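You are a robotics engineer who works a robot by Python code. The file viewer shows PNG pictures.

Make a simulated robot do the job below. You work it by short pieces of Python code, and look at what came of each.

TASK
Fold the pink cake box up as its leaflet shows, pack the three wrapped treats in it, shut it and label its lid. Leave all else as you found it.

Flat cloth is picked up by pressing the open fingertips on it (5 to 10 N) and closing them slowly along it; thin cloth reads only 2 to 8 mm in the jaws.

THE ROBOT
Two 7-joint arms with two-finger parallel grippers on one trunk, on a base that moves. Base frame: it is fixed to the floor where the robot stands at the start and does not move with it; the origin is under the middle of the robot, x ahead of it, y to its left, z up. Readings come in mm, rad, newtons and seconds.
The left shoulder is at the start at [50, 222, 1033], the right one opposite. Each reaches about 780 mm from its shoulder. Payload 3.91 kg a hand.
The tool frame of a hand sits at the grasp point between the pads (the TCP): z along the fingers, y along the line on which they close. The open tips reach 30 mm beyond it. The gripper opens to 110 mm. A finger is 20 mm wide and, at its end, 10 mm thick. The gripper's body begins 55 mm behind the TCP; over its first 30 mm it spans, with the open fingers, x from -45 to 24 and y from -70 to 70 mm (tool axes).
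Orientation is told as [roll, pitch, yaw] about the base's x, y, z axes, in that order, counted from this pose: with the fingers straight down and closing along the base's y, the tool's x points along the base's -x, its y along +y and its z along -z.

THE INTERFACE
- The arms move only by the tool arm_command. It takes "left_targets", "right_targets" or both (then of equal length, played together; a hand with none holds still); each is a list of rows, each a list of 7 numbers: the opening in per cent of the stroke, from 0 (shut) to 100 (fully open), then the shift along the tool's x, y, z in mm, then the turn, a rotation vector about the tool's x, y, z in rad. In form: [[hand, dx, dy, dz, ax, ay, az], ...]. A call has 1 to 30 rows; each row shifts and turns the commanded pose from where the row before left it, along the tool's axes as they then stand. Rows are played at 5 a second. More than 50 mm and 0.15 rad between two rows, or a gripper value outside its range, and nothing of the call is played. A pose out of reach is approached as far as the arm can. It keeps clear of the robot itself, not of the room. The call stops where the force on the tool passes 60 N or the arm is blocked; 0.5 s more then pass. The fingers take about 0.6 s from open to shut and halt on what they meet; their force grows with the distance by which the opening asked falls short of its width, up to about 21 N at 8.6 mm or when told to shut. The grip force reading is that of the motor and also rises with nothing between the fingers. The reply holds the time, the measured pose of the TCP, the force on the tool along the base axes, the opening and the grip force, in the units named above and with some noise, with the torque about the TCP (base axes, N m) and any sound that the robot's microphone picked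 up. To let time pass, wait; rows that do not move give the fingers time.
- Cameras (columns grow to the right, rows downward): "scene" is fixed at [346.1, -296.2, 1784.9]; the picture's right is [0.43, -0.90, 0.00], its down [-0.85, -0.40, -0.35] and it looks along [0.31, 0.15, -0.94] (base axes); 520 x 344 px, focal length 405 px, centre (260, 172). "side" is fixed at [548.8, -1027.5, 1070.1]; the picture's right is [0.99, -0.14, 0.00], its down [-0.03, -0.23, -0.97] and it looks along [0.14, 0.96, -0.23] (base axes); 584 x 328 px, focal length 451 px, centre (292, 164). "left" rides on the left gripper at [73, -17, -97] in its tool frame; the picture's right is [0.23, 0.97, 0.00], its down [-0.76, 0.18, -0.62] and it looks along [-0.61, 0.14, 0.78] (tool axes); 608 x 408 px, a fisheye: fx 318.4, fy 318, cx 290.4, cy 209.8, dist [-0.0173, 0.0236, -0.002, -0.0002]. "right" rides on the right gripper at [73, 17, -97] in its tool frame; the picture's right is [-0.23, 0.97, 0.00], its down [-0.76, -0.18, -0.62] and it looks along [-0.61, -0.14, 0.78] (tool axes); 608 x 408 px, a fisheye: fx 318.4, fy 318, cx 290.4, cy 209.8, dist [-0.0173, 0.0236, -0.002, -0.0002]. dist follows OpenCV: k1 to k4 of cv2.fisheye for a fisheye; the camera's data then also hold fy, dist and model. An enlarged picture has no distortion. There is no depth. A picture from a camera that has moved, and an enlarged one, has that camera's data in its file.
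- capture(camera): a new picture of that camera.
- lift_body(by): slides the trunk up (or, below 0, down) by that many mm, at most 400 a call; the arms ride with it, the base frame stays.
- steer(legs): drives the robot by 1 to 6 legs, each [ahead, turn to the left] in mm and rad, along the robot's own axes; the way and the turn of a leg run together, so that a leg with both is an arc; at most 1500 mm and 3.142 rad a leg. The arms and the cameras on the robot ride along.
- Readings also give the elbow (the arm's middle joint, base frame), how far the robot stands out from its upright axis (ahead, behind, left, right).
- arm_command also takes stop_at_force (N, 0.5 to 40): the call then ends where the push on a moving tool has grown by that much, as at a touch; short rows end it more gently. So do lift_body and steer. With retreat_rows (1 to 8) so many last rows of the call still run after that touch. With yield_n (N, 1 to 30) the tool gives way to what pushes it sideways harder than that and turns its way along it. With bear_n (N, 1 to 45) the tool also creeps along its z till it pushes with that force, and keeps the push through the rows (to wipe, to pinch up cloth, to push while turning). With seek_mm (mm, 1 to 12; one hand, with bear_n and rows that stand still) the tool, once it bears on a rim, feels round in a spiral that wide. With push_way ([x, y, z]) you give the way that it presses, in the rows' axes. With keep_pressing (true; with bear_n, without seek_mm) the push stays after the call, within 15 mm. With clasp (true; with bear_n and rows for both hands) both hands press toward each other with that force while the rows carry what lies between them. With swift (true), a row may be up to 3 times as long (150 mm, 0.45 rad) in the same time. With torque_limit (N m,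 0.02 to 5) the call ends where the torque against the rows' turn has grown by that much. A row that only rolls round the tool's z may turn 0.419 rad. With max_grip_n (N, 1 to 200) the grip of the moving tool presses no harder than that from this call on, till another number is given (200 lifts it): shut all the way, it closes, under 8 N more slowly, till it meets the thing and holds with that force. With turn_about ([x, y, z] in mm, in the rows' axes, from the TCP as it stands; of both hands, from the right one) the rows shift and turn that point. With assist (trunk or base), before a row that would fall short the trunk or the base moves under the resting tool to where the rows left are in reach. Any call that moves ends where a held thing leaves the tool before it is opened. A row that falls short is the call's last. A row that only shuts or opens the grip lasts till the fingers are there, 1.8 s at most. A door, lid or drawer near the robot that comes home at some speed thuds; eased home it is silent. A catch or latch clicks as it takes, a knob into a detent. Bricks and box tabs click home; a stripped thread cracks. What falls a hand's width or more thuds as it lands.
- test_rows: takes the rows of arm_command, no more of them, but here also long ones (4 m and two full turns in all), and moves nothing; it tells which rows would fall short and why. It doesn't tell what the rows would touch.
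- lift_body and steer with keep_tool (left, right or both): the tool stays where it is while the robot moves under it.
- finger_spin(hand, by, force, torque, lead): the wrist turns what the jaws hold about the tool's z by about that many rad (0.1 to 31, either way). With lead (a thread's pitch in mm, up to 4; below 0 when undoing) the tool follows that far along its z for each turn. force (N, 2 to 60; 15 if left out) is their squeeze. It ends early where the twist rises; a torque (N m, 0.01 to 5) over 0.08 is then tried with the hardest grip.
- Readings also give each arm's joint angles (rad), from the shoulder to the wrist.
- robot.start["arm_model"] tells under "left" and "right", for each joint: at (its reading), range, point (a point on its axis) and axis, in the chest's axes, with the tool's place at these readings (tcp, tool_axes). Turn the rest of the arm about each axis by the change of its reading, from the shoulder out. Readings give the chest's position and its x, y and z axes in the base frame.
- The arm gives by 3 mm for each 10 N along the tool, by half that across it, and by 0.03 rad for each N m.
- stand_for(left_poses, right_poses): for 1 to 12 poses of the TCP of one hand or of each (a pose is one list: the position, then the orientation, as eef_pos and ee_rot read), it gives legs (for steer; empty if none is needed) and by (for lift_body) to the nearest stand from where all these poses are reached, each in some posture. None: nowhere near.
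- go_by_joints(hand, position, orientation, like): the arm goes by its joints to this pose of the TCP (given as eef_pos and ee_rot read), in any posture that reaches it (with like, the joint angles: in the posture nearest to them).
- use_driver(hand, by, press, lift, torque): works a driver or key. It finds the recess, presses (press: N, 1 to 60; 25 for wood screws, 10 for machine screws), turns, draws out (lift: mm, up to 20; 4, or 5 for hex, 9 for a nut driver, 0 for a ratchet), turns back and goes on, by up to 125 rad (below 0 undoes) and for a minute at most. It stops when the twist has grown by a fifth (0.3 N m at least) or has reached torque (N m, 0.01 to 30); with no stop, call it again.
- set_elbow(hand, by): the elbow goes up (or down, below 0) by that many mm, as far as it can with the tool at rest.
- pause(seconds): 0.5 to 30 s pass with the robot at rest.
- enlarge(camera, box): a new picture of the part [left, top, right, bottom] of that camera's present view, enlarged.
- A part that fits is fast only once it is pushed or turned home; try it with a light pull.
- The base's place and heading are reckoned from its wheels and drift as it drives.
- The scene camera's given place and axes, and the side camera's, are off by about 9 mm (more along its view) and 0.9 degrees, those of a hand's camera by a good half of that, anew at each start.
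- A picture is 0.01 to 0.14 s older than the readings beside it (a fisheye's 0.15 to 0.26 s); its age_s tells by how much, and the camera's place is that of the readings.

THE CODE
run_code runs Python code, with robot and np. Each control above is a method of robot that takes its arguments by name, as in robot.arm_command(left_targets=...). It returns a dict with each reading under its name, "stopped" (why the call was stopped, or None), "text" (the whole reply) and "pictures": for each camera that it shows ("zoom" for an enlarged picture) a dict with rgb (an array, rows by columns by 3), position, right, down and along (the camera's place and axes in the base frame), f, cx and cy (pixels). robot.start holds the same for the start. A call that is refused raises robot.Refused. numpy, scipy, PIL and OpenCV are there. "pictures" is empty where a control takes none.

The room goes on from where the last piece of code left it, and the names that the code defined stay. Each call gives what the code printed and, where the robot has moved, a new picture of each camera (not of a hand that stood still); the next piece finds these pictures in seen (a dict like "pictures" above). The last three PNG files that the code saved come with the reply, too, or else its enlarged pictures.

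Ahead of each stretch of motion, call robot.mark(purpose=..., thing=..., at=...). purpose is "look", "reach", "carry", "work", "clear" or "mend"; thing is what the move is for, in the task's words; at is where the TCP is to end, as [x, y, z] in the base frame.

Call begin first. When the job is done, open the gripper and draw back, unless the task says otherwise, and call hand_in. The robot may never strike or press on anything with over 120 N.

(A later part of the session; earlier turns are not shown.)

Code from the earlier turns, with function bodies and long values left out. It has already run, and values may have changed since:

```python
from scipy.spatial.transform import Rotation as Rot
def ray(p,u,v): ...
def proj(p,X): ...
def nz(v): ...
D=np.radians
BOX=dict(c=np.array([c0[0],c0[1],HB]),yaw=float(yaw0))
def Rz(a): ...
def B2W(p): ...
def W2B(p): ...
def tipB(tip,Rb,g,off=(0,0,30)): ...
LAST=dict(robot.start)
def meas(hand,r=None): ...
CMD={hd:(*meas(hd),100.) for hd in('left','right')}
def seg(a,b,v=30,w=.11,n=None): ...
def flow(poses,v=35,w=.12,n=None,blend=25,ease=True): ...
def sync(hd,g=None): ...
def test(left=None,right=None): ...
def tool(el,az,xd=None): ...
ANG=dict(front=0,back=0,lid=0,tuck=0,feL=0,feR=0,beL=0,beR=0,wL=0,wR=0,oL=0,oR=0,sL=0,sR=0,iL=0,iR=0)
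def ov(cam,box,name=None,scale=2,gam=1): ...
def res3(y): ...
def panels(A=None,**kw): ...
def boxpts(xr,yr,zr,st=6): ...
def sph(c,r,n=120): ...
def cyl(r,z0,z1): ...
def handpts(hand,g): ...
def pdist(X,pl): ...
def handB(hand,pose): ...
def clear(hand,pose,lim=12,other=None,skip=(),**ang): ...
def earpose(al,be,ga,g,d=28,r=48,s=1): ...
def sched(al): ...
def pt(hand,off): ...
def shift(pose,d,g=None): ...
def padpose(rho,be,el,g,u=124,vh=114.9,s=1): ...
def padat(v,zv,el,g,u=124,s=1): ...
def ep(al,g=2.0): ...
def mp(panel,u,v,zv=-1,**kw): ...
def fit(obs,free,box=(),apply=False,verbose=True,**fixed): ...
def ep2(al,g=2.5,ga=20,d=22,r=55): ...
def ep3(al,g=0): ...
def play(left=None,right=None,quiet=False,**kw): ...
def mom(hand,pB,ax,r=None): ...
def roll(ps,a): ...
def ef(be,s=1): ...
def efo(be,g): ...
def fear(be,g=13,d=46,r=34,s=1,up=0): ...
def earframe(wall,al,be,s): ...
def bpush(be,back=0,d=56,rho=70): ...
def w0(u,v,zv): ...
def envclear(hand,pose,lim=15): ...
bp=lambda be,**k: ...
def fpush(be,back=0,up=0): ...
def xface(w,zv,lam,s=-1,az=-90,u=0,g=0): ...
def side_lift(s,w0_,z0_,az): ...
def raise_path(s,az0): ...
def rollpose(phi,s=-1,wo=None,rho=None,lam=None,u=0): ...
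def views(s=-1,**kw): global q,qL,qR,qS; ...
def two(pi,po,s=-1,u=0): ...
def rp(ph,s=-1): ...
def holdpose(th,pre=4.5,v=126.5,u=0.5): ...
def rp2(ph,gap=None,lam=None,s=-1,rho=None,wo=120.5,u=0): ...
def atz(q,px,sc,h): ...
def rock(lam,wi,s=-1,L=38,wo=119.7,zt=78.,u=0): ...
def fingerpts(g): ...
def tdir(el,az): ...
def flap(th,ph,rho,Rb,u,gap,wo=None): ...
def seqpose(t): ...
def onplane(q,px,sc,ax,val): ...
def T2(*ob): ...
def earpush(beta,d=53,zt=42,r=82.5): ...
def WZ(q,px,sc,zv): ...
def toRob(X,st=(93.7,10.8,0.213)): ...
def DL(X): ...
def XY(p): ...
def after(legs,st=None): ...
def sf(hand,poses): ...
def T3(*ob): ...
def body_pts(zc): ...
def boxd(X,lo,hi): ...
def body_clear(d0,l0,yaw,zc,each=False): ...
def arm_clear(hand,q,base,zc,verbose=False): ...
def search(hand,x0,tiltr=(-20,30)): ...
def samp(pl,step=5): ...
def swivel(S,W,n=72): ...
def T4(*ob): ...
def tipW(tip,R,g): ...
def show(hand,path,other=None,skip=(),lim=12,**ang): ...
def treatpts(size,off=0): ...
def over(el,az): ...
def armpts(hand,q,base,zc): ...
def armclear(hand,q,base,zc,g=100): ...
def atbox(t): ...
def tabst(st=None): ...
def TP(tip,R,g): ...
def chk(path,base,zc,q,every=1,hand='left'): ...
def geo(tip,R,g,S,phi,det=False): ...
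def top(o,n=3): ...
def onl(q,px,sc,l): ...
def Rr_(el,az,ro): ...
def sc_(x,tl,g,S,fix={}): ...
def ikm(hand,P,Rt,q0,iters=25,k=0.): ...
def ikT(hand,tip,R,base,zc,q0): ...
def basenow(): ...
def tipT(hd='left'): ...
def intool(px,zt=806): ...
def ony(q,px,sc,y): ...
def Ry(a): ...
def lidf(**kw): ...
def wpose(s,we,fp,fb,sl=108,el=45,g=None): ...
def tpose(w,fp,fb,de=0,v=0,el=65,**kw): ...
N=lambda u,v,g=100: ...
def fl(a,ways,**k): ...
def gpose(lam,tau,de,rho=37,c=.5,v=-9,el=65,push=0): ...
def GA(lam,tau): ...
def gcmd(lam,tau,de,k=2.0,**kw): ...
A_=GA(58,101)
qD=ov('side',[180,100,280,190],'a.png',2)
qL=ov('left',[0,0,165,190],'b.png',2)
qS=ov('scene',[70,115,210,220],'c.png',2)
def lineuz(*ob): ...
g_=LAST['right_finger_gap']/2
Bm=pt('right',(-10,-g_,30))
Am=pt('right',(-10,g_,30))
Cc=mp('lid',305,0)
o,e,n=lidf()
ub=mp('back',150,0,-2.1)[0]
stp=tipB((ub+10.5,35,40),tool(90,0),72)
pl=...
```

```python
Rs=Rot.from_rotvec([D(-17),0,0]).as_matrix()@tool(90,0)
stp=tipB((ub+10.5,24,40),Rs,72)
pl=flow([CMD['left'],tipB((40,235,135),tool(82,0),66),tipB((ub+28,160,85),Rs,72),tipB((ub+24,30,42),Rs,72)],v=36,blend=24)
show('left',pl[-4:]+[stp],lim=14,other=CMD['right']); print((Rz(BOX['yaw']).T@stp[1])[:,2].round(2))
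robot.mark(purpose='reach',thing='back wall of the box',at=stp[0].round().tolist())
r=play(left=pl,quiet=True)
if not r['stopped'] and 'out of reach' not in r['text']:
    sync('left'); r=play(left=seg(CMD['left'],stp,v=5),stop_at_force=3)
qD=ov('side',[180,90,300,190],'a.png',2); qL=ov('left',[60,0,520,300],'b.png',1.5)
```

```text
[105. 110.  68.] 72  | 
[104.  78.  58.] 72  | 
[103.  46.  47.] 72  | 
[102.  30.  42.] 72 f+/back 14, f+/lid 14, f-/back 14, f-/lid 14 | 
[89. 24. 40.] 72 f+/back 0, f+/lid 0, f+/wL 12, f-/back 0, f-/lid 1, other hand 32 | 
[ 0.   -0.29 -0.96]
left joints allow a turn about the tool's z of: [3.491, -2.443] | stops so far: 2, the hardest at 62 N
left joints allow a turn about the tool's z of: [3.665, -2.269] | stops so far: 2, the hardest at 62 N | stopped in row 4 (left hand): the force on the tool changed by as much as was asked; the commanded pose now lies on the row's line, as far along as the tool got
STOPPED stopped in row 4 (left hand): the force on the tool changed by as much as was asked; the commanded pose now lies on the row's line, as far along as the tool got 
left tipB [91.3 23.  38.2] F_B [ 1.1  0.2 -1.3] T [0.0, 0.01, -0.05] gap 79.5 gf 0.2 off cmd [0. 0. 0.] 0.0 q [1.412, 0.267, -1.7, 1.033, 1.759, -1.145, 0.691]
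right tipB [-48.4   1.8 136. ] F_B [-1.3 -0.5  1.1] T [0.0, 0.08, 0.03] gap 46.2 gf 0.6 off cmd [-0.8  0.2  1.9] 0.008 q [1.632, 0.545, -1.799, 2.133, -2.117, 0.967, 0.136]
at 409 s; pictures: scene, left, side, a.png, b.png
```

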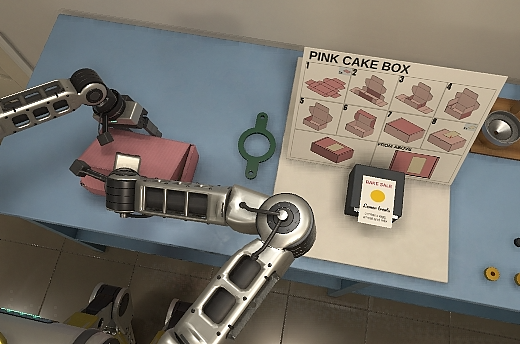

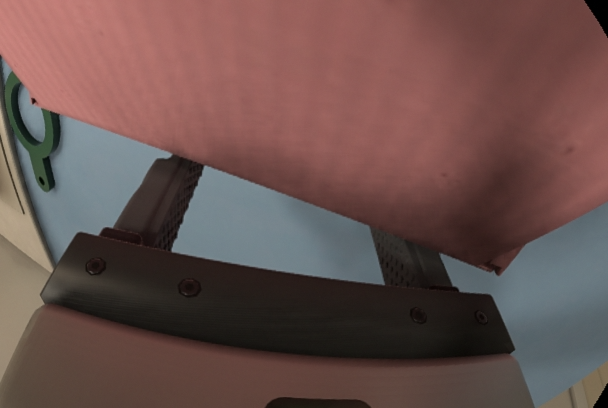

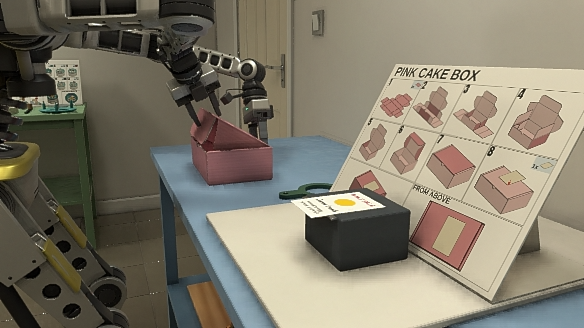

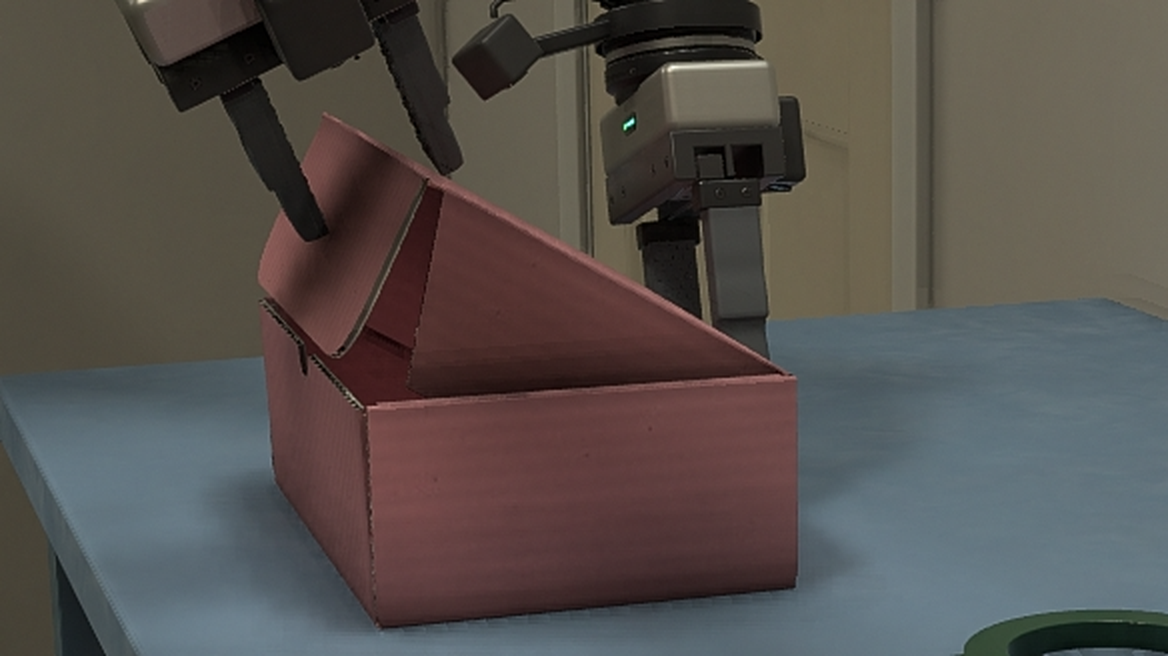

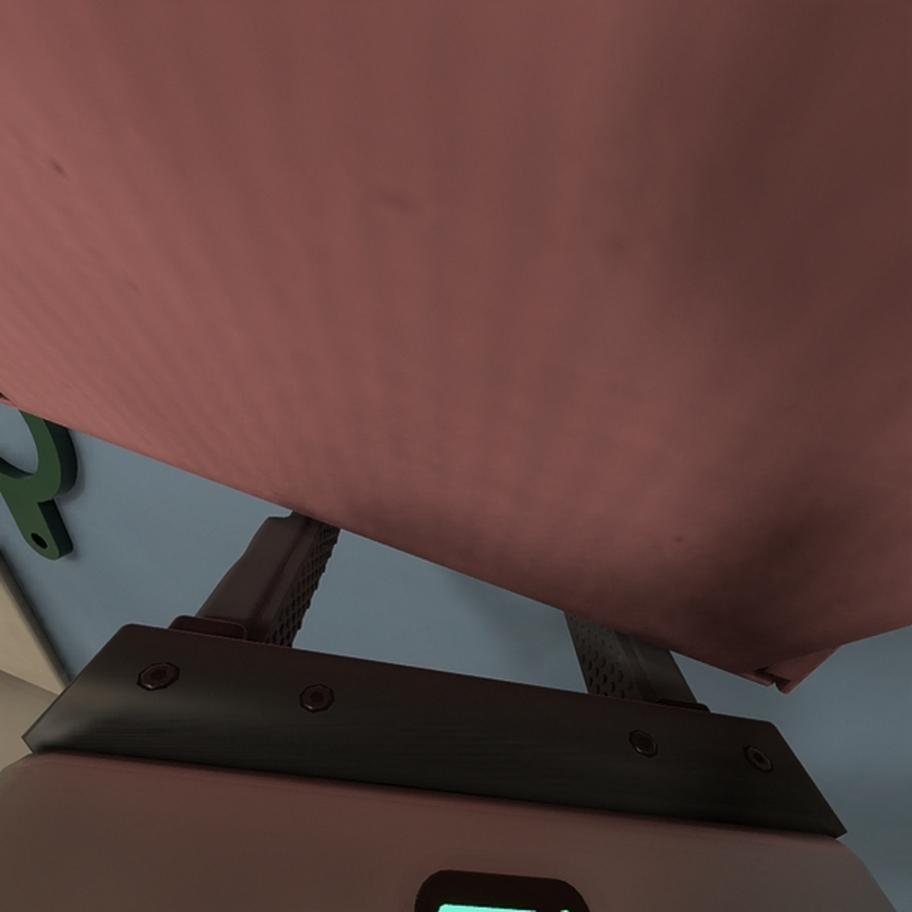

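```python
fit([(qD,(380,627),2,'oR',(-78,-118.5)),(qD,(796,587),2,'oR',(78,-118.5)),(qD,(796,377),2,'oR',(78,-197)),(qD,(365,408),2,'front',(-154.5,-115.5)),(qD,(261,301),2,'front',(-154.5,115.5)),(qD,(324,115),2,'lid',(305,107.5)),(qD,(435,182),2,'lid',(305,-107.5)),(qD,(335,356),2,'tuck',(377,-82))],{'lid':59,'tuck':95,'front':88,'back':89},('u',),apply=True)
g_=LAST['right_finger_gap']/2; Bm=pt('right',(-10,-g_,30)); Am=pt('right',(-10,g_,30)); Cc=mp('lid',305,0); rb=np.linalg.norm((Bm-Cc)[[0,2]]); lam0=ANG['lid']-90+ANG['back']
print('B',Bm.round(1),'A',Am.round(1),'C',Cc.round(1),rb,lam0,'B over tuck',(Bm-mp('tuck',340,0))@nz(mp('tuck',340,0,-2)-mp('tuck',340,0,0)))
p_=gcmd(lam0+.5,103,34,k=2.5,rho=rb,c=1.5,v=-7); print(W2B(p_[0]).round(1),p_[2],W2B(CMD['right'][0]).round(1),CMD['right'][2])
robot.mark(purpose='work',thing='tuck flap',at=p_[0].round().tolist())
r=play(right=seg(CMD['right'],p_,n=3))
qD=ov('side',[180,100,280,190],'a.png',2); qR=ov('right',[100,0,460,300],'b.png',1.5)
```

```text
{'lid': 60.1, 'tuck': 94.2, 'front': 88.4, 'back': 89.0, 'u': 1.9} res mm [-0.5 -0.5  0.6 -1.3 -0.2 -0.2 -0.4  0.6  0.5  0.4  0.8  0.4 -0.8 -0.4  0.  -0. ]
B [-69.7  -7.2 122.6] A [-27.5  -7.4 141.4] C [-50.1   0.  153.2] 36.29366893726481 59.133546276406044 B over tuck 3.7952703030628556
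[-53.1 -10.6 155.4] 41.70537612086151 [-60.6 -11.3 158.8] 41.61171773182918
right joints allow a turn about the tool's z of: [3.84, -4.189] | stops so far: 2, the hardest at 62 N
left tipB [89.8 23.3 38.5] F_B [2.5 0.8 0.1] T [0.02, 0.01, 0.0] gap 79.4 gf 0.3 off cmd [0.4 0.3 0.3] 0.003 q [1.412, 0.267, -1.7, 1.03, 1.761, -1.145, 0.689]
right tipB [-42.1   4.2 132.4] F_B [-4.2  0.5  1.8] T [-0.05, 0.16, 0.01] gap 46.2 gf 0.5 off cmd [-0.5  1.9  1.5] 0.01 q [1.623, 0.541, -1.805, 2.114, -2.142, 0.958, 0.124]
at 410 s; pictures: scene, right, side, a.png, b.png
```

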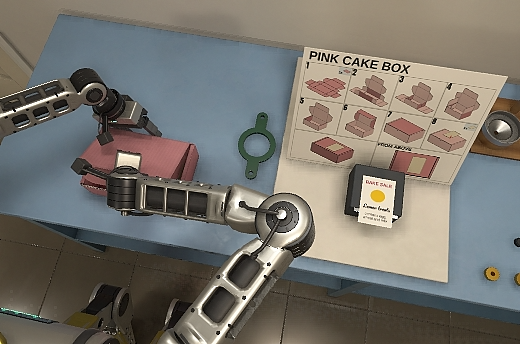

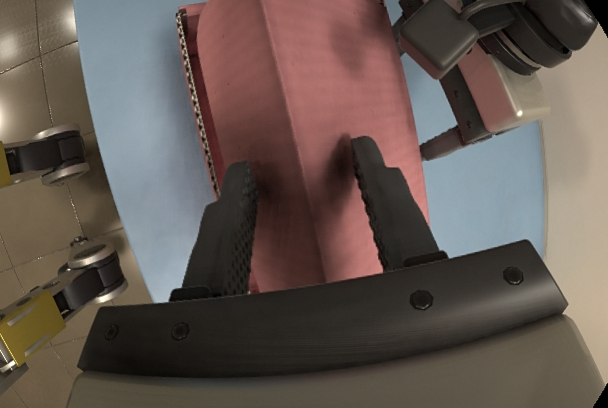

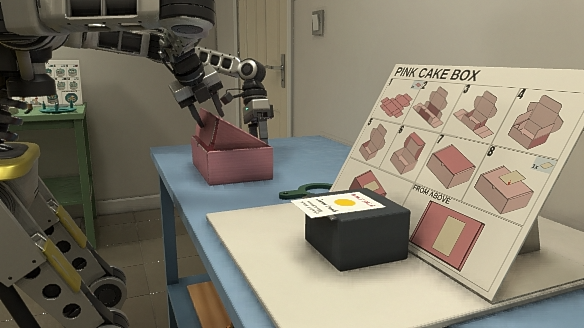

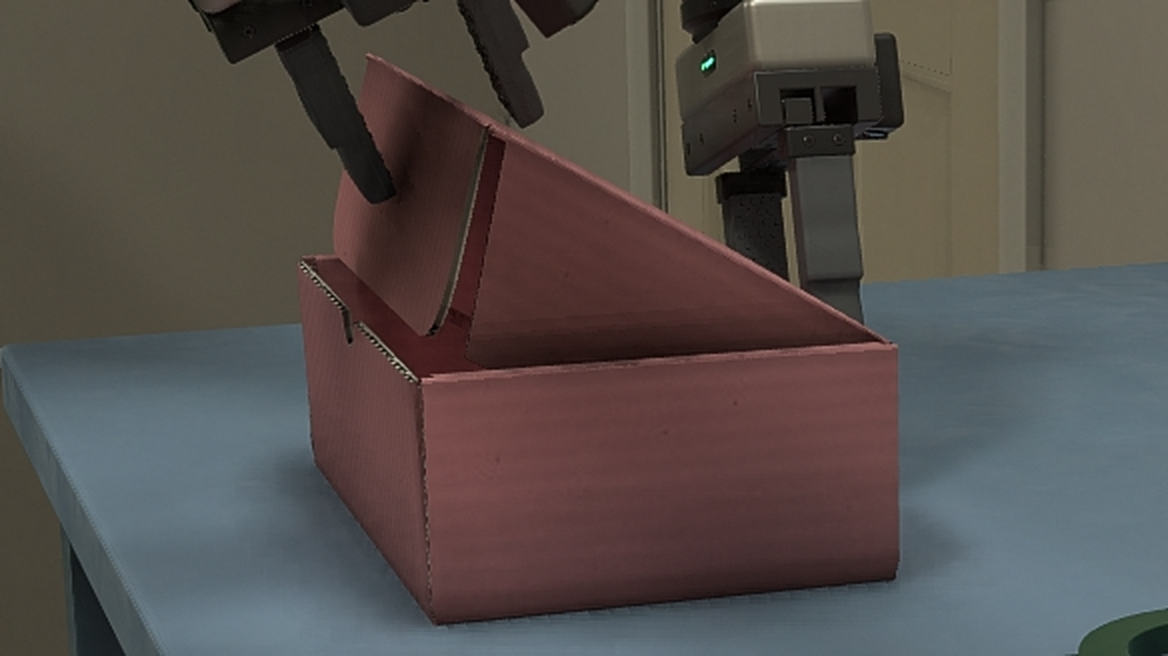

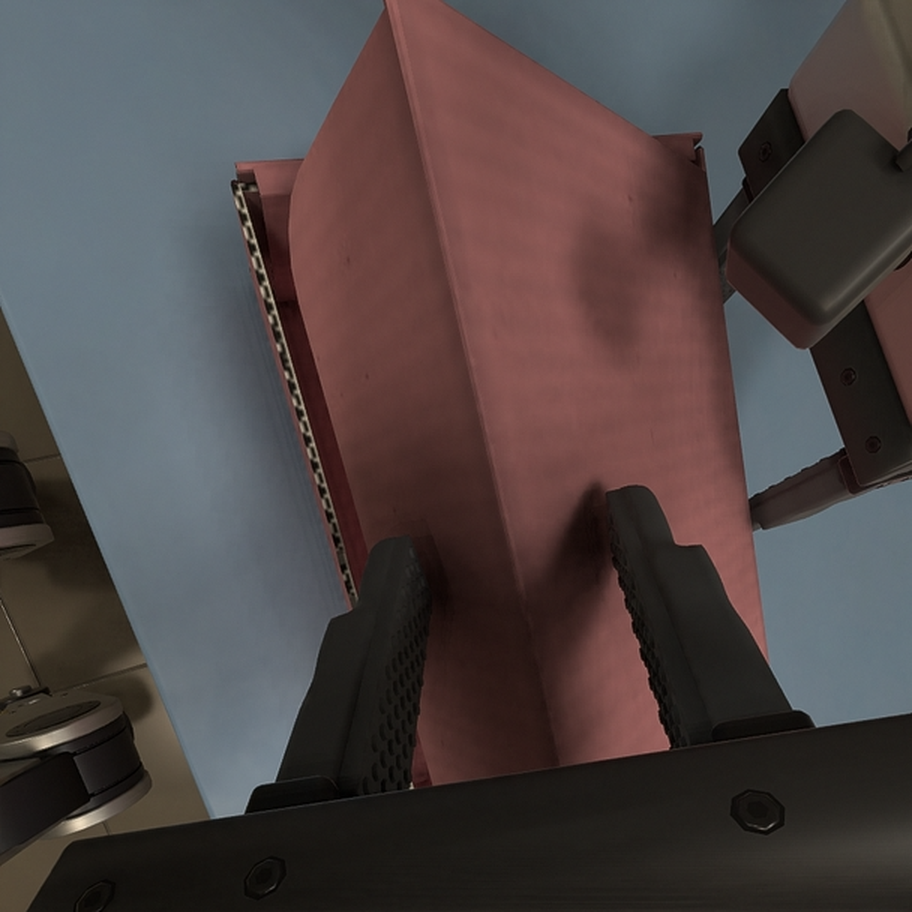

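```python
seq=[(64,103,37),(68,102,39),(72,100.5,42)]
for a in seq: print(clear('right',gpose(*a,rho=rb,v=-7),14,other=CMD['left'],**GA(*a[:2])),mp('tuck',377,0,-2.1,**GA(*a[:2])).round(1))
pg=flow([CMD['right']]+[gcmd(*a,k=2.5,rho=rb,c=1.5,v=-7) for a in seq],v=8,w=.06,blend=6)
robot.mark(purpose='work',thing='lid and tuck flap',at=pg[-1][0].round().tolist())
r=play(right=pg,stop_at_force=8)
qD=ov('side',[180,100,280,190],'a.png',2); qR=ov('right',[100,0,460,300],'b.png',1.5)
```

```text
f+/lid 0, f-/tuck -0 [-73.3   0.   72.5]
f+/lid 1, f-/tuck -0 [-73.9   0.   62.2]
f+/lid 0, f-/front 6, f-/tuck -0 [-74.4   0.   51.8]
right joints allow a turn about the tool's z of: [3.84, -4.363] | stops so far: 2, the hardest at 62 N
left tipB [89.9 23.2 38.4] F_B [2.8 0.1 0.5] T [-0.01, 0.03, -0.02] gap 79.4 gf 0.0 off cmd [0.5 0.3 0.2] 0.003 q [1.412, 0.267, -1.7, 1.03, 1.761, -1.145, 0.689]
right tipB [-49.8   3.2 104.4] F_B [-4.2 -0.3  1.7] T [-0.03, 0.13, 0.03] gap 51.9 gf 1.1 off cmd [-2.5  0.9  1.2] 0.011 q [1.522, 0.532, -1.845, 2.154, -2.393, 0.988, 0.23]
at 412 s; pictures: scene, right, side, a.png, b.png
```

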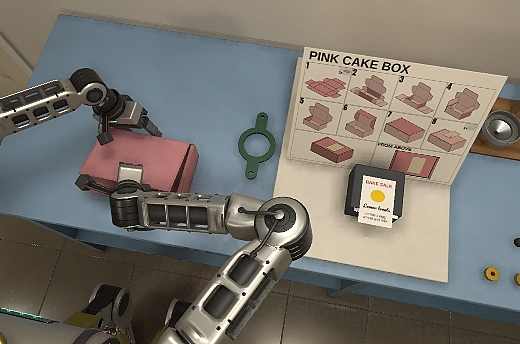

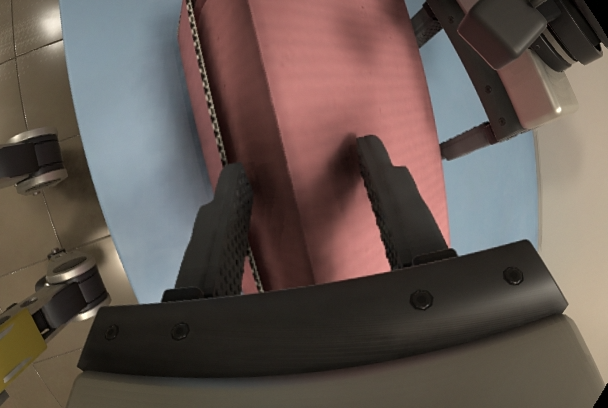

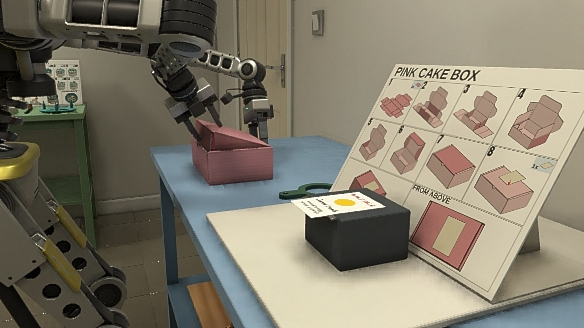

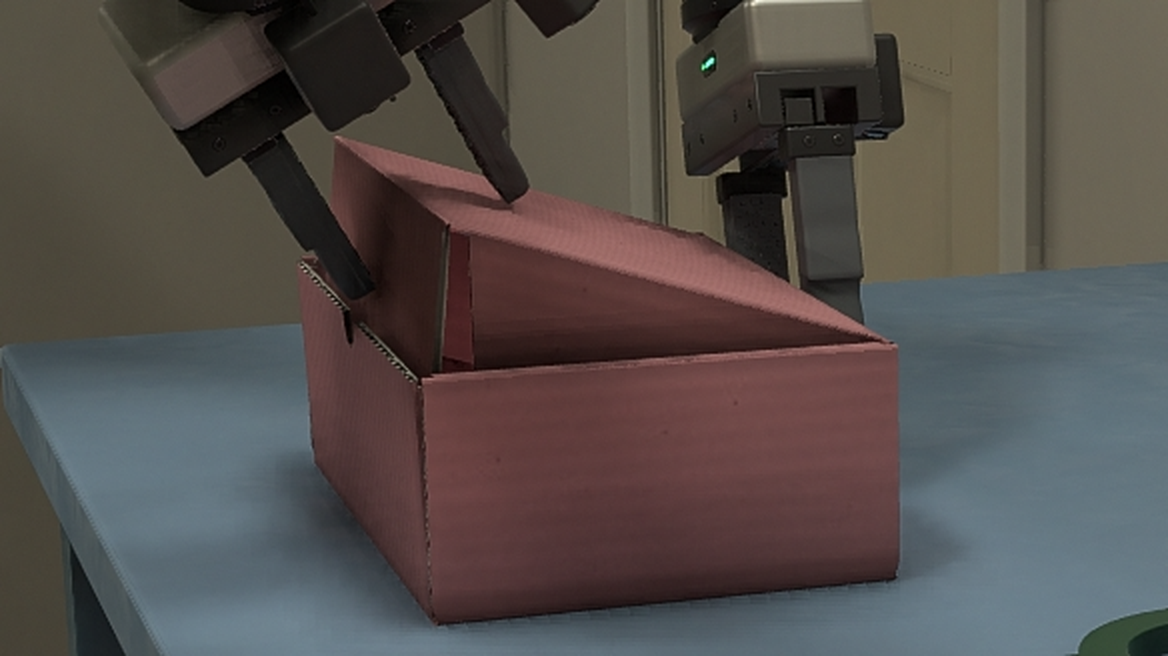

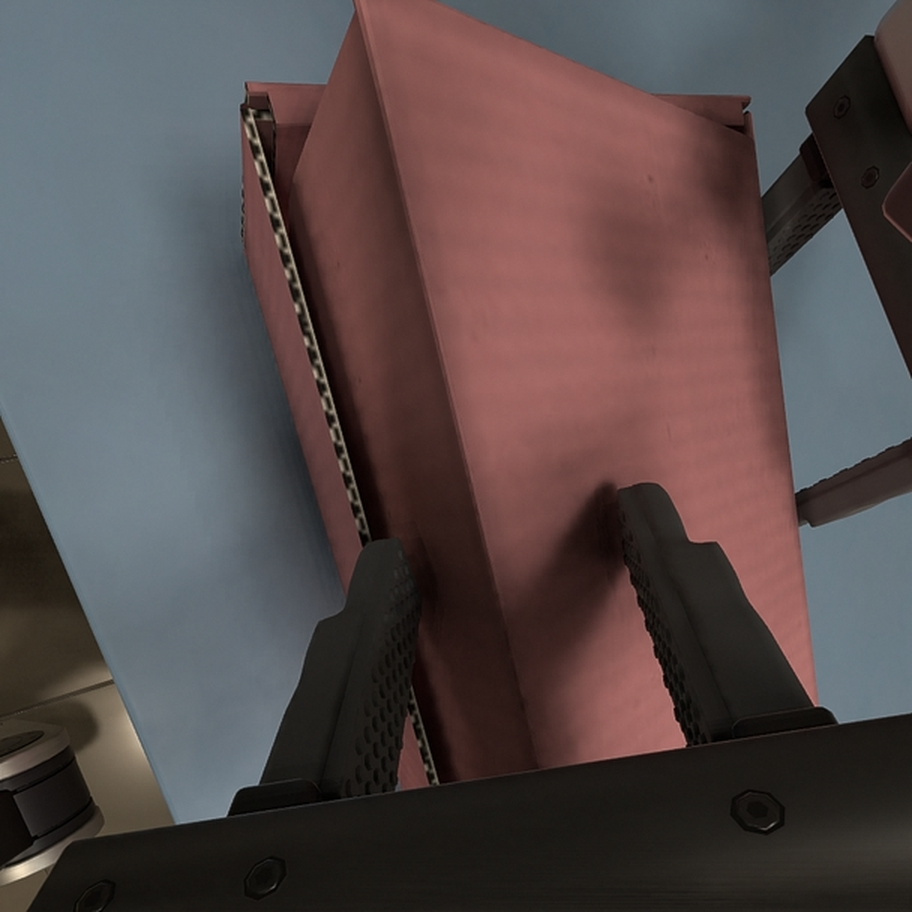

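```python
def apose(lam,lean,gap,sA=110,v=-7,dz=0):
    Ap=mp('lid',155+sA,v,-2.1,lid=lam+90-ANG['back']); return tipB(Ap+[0,0,dz],Ry(-lean)@over(65,90),gap/1.1,(-10,gap/2,30))
g_=LAST['right_finger_gap']/2; print(pt('right',(-10,g_,30)).round(1),mp('lid',265,-7,-2.1,lid=73).round(1),(Rz(BOX['yaw']).T@apose(72,30,52)[1]-Rz(BOX['yaw']).T@meas('right')[1]).round(2).max())
seq=[(73,22,60),(75,14,68),(81,7,74),(88,3,74)]
for a in seq: print(clear('right',apose(*a),14,other=CMD['left'],lid=a[0]+1,tuck=95-(a[0]-72)*.5))
pg=flow([CMD['right']]+[apose(*a,dz=-.5) for a in seq],v=9,w=.09,blend=6)
robot.mark(purpose='work',thing='lid',at=apose(92,3,74)[0].round().tolist())
r=play(right=pg,stop_at_force=10)
if not r['stopped']:
    r=play(right=seg(CMD['right'],apose(94.5,3,74),v=2.5),stop_at_force=6)
    g_=LAST['right_finger_gap']/2; print('A',pt('right',(-10,g_,30)).round(1))
qD=ov('side',[180,100,280,190],'a.png',2); qR=ov('right',[100,0,460,300],'b.png',1.5)
```

```text
[-25.1  -5.9 113.5] [-25.8  -7.  111.5] 0.01
f+/lid -0, f-/front 11, f-/tuck 9
f+/lid -0
f+/lid -0
f+/lid -0
right joints allow a turn about the tool's z of: [3.142, -2.793] | stops so far: 2, the hardest at 62 N
left tipB [89.6 23.1 38.2] F_B [ 0.4 -0.5  0.9] T [0.01, 0.0, 0.0] gap 79.4 gf 0.1 off cmd [0.1 0.2 0. ] 0.003 q [1.417, 0.269, -1.7, 1.037, 1.761, -1.147, 0.695]
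right tipB [-68.3   4.6  85.2] F_B [0.2 0.3 0.7] T [0.0, -0.08, -0.03] gap 73.3 gf 0.4 off cmd [0.1 2.3 1.7] 0.011 q [1.543, 0.511, -1.803, 1.913, -1.663, 0.899, -0.157]
right joints allow a turn about the tool's z of: [3.142, -2.793] | stops so far: 2, the hardest at 62 N | stopped in row 5 (right hand): the force on the tool changed by as much as was asked; the commanded pose now lies on the row's line, as far along as the tool got
STOPPED stopped in row 5 (right hand): the force on the tool changed by as much as was asked; the commanded pose now lies on the row's line, as far along as the tool got 
left tipB [89.3 23.  38.2] F_B [-0.1  0.   0.8] T [0.01, 0.0, -0.01] gap 79.4 gf 0.0 off cmd [-0.1  0.   0. ] 0.003 q [1.415, 0.269, -1.7, 1.037, 1.761, -1.148, 0.695]
right tipB [-68.2   3.3  77.6] F_B [-2.  -0.3  1.9] T [0.01, -0.06, -0.05] gap 73.0 gf 0.0 off cmd [0. 0. 0.] 0.0 q [1.529, 0.513, -1.808, 1.908, -1.674, 0.894, -0.162]
A [-31.5  -5.8  75.2]
at 416 s; pictures: scene, right, side, a.png, b.png
```

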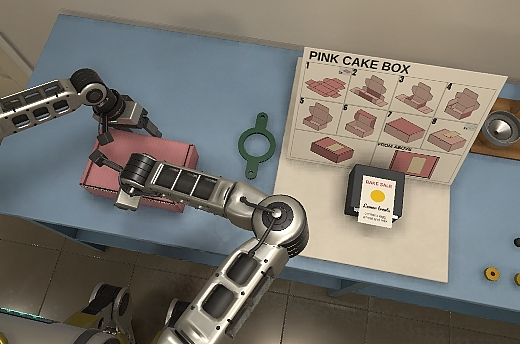

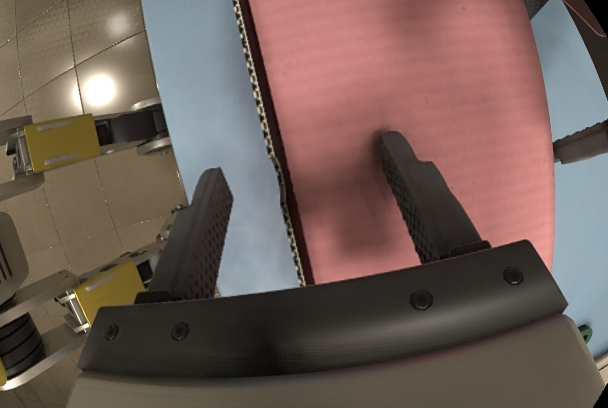

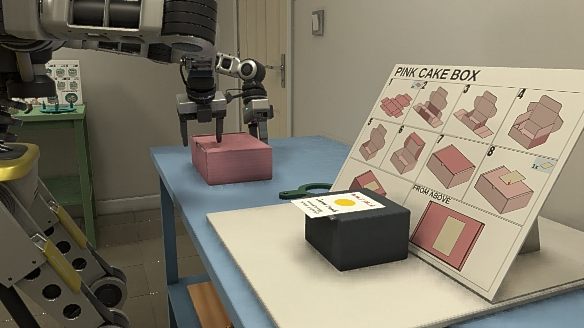

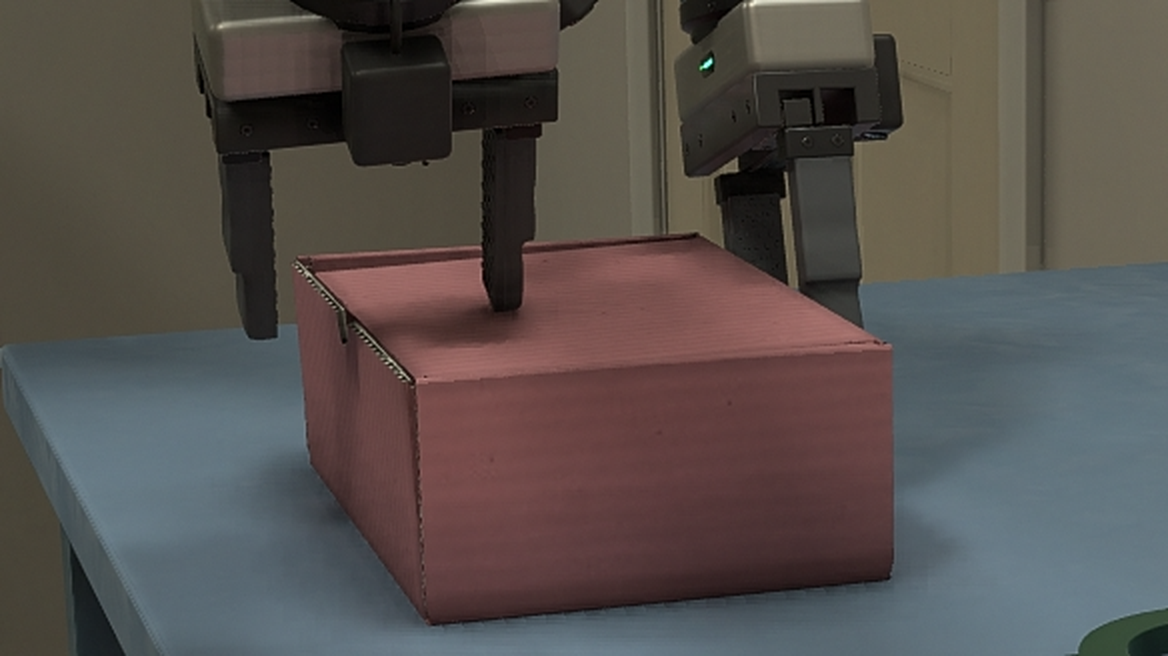

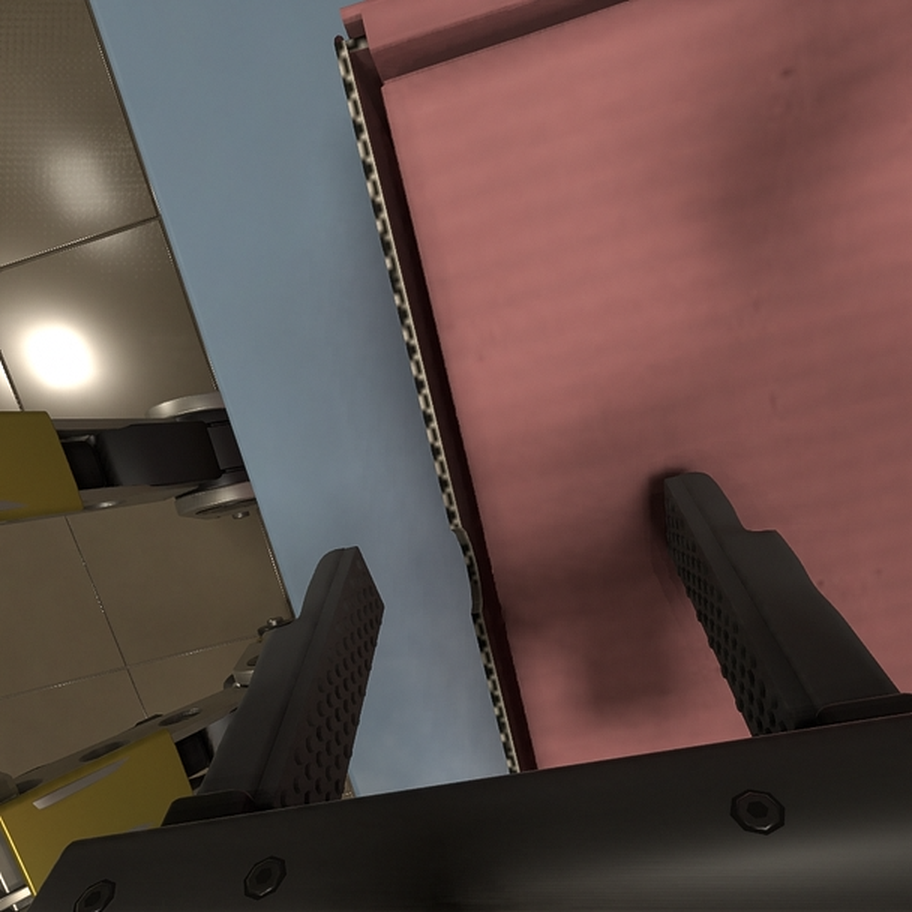

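```python
qF1=ov('side',[405,195,490,275],'a.png',2); qF2=ov('scene',[378,138,448,188],'b.png',2); qF3=ov('scene',[340,160,410,235],'c.png',2)
```

```text
at 416 s; pictures: a.png, b.png, c.png
```

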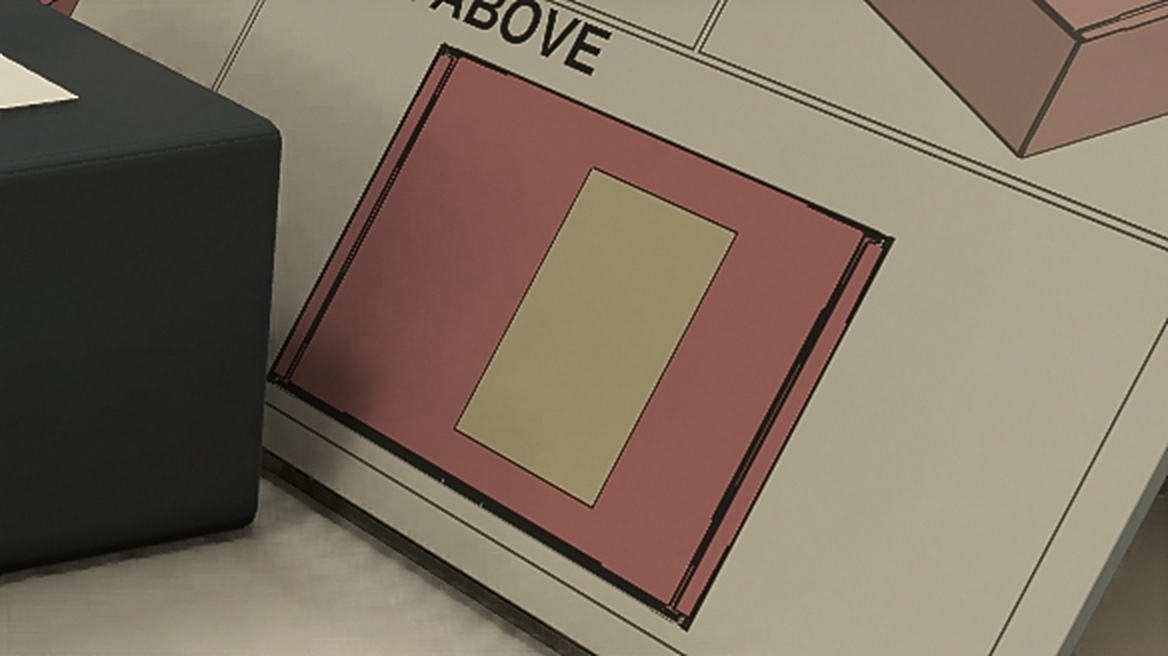

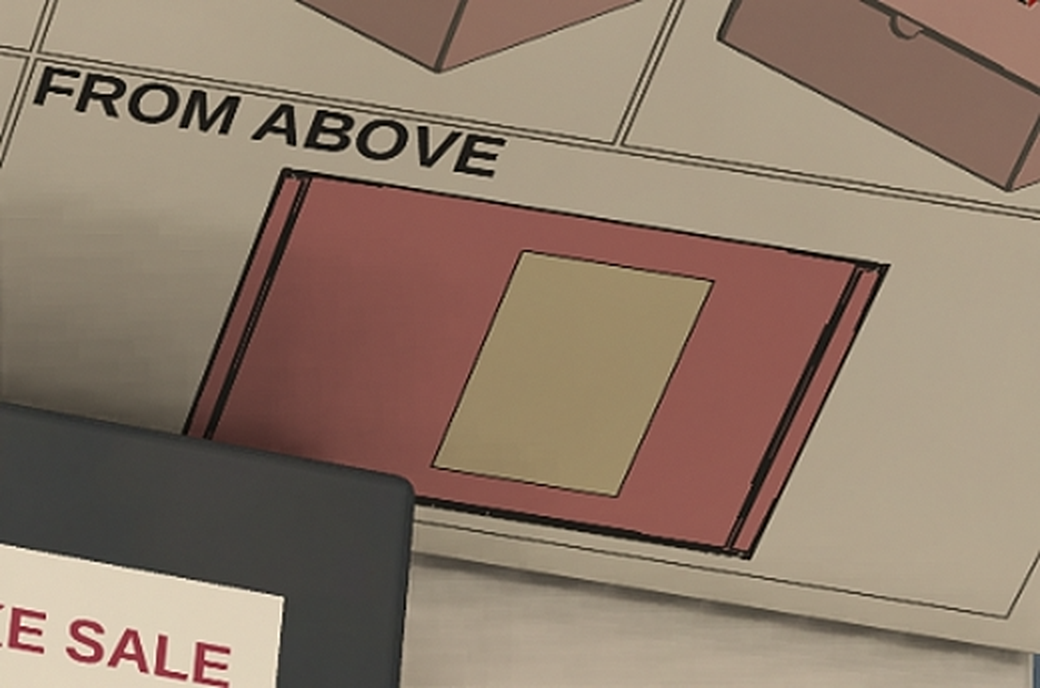

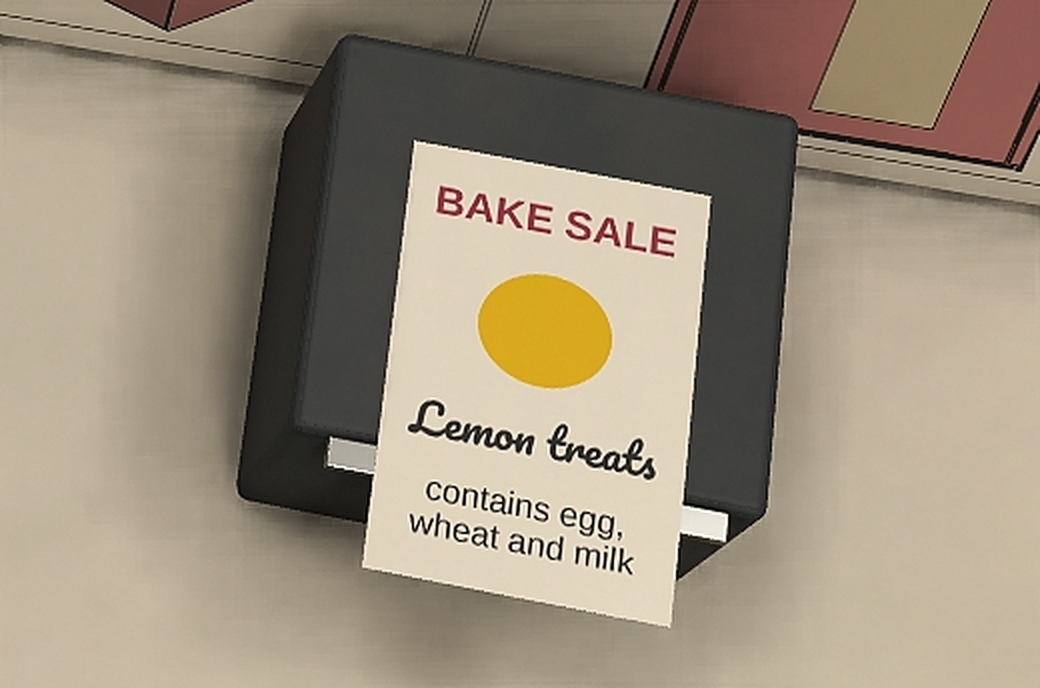

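```python
import cv2
src=np.float32([(443,45),(894,238),(687,629),(268,379)]); dst=np.float32([(79,119.6),(79,-119.6),(-79,-119.6),(-79,119.6)])
Hh=cv2.getPerspectiveTransform(src,dst)
tf=lambda pts: cv2.perspectiveTransform(np.float32([pts]),Hh)[0]
Lc=tf([(593,167),(738,234),(593,508),(455,429)]); print(Lc.round(1),Lc.mean(0))
print('lid corners',tf([(458,57),(864,232),(666,603),(291,381)]).round(1),'notch',tf([(443,481),(482,505)]).round(1))
qG=ov('side',[285,180,375,250],'a.png',2); qH=ov('scene',[425,110,485,160],'b.png',2); qI=ov('scene',[300,125,370,175],'c.png',2)
```

```text
[[ 58.1  17.6]
 [ 57.5 -58.7]
 [-58.1 -58.6]
 [-58.1  17.7]] [ -0.162 -20.49 ]
lid corners [[  76.9  108.8]
 [  76.7 -107.3]
 [ -74.8 -106.6]
 [ -74.8  107.4]] notch [[-78.2  10.9]
 [-78.4 -11.7]]
at 416 s; pictures: a.png, b.png, c.png
```

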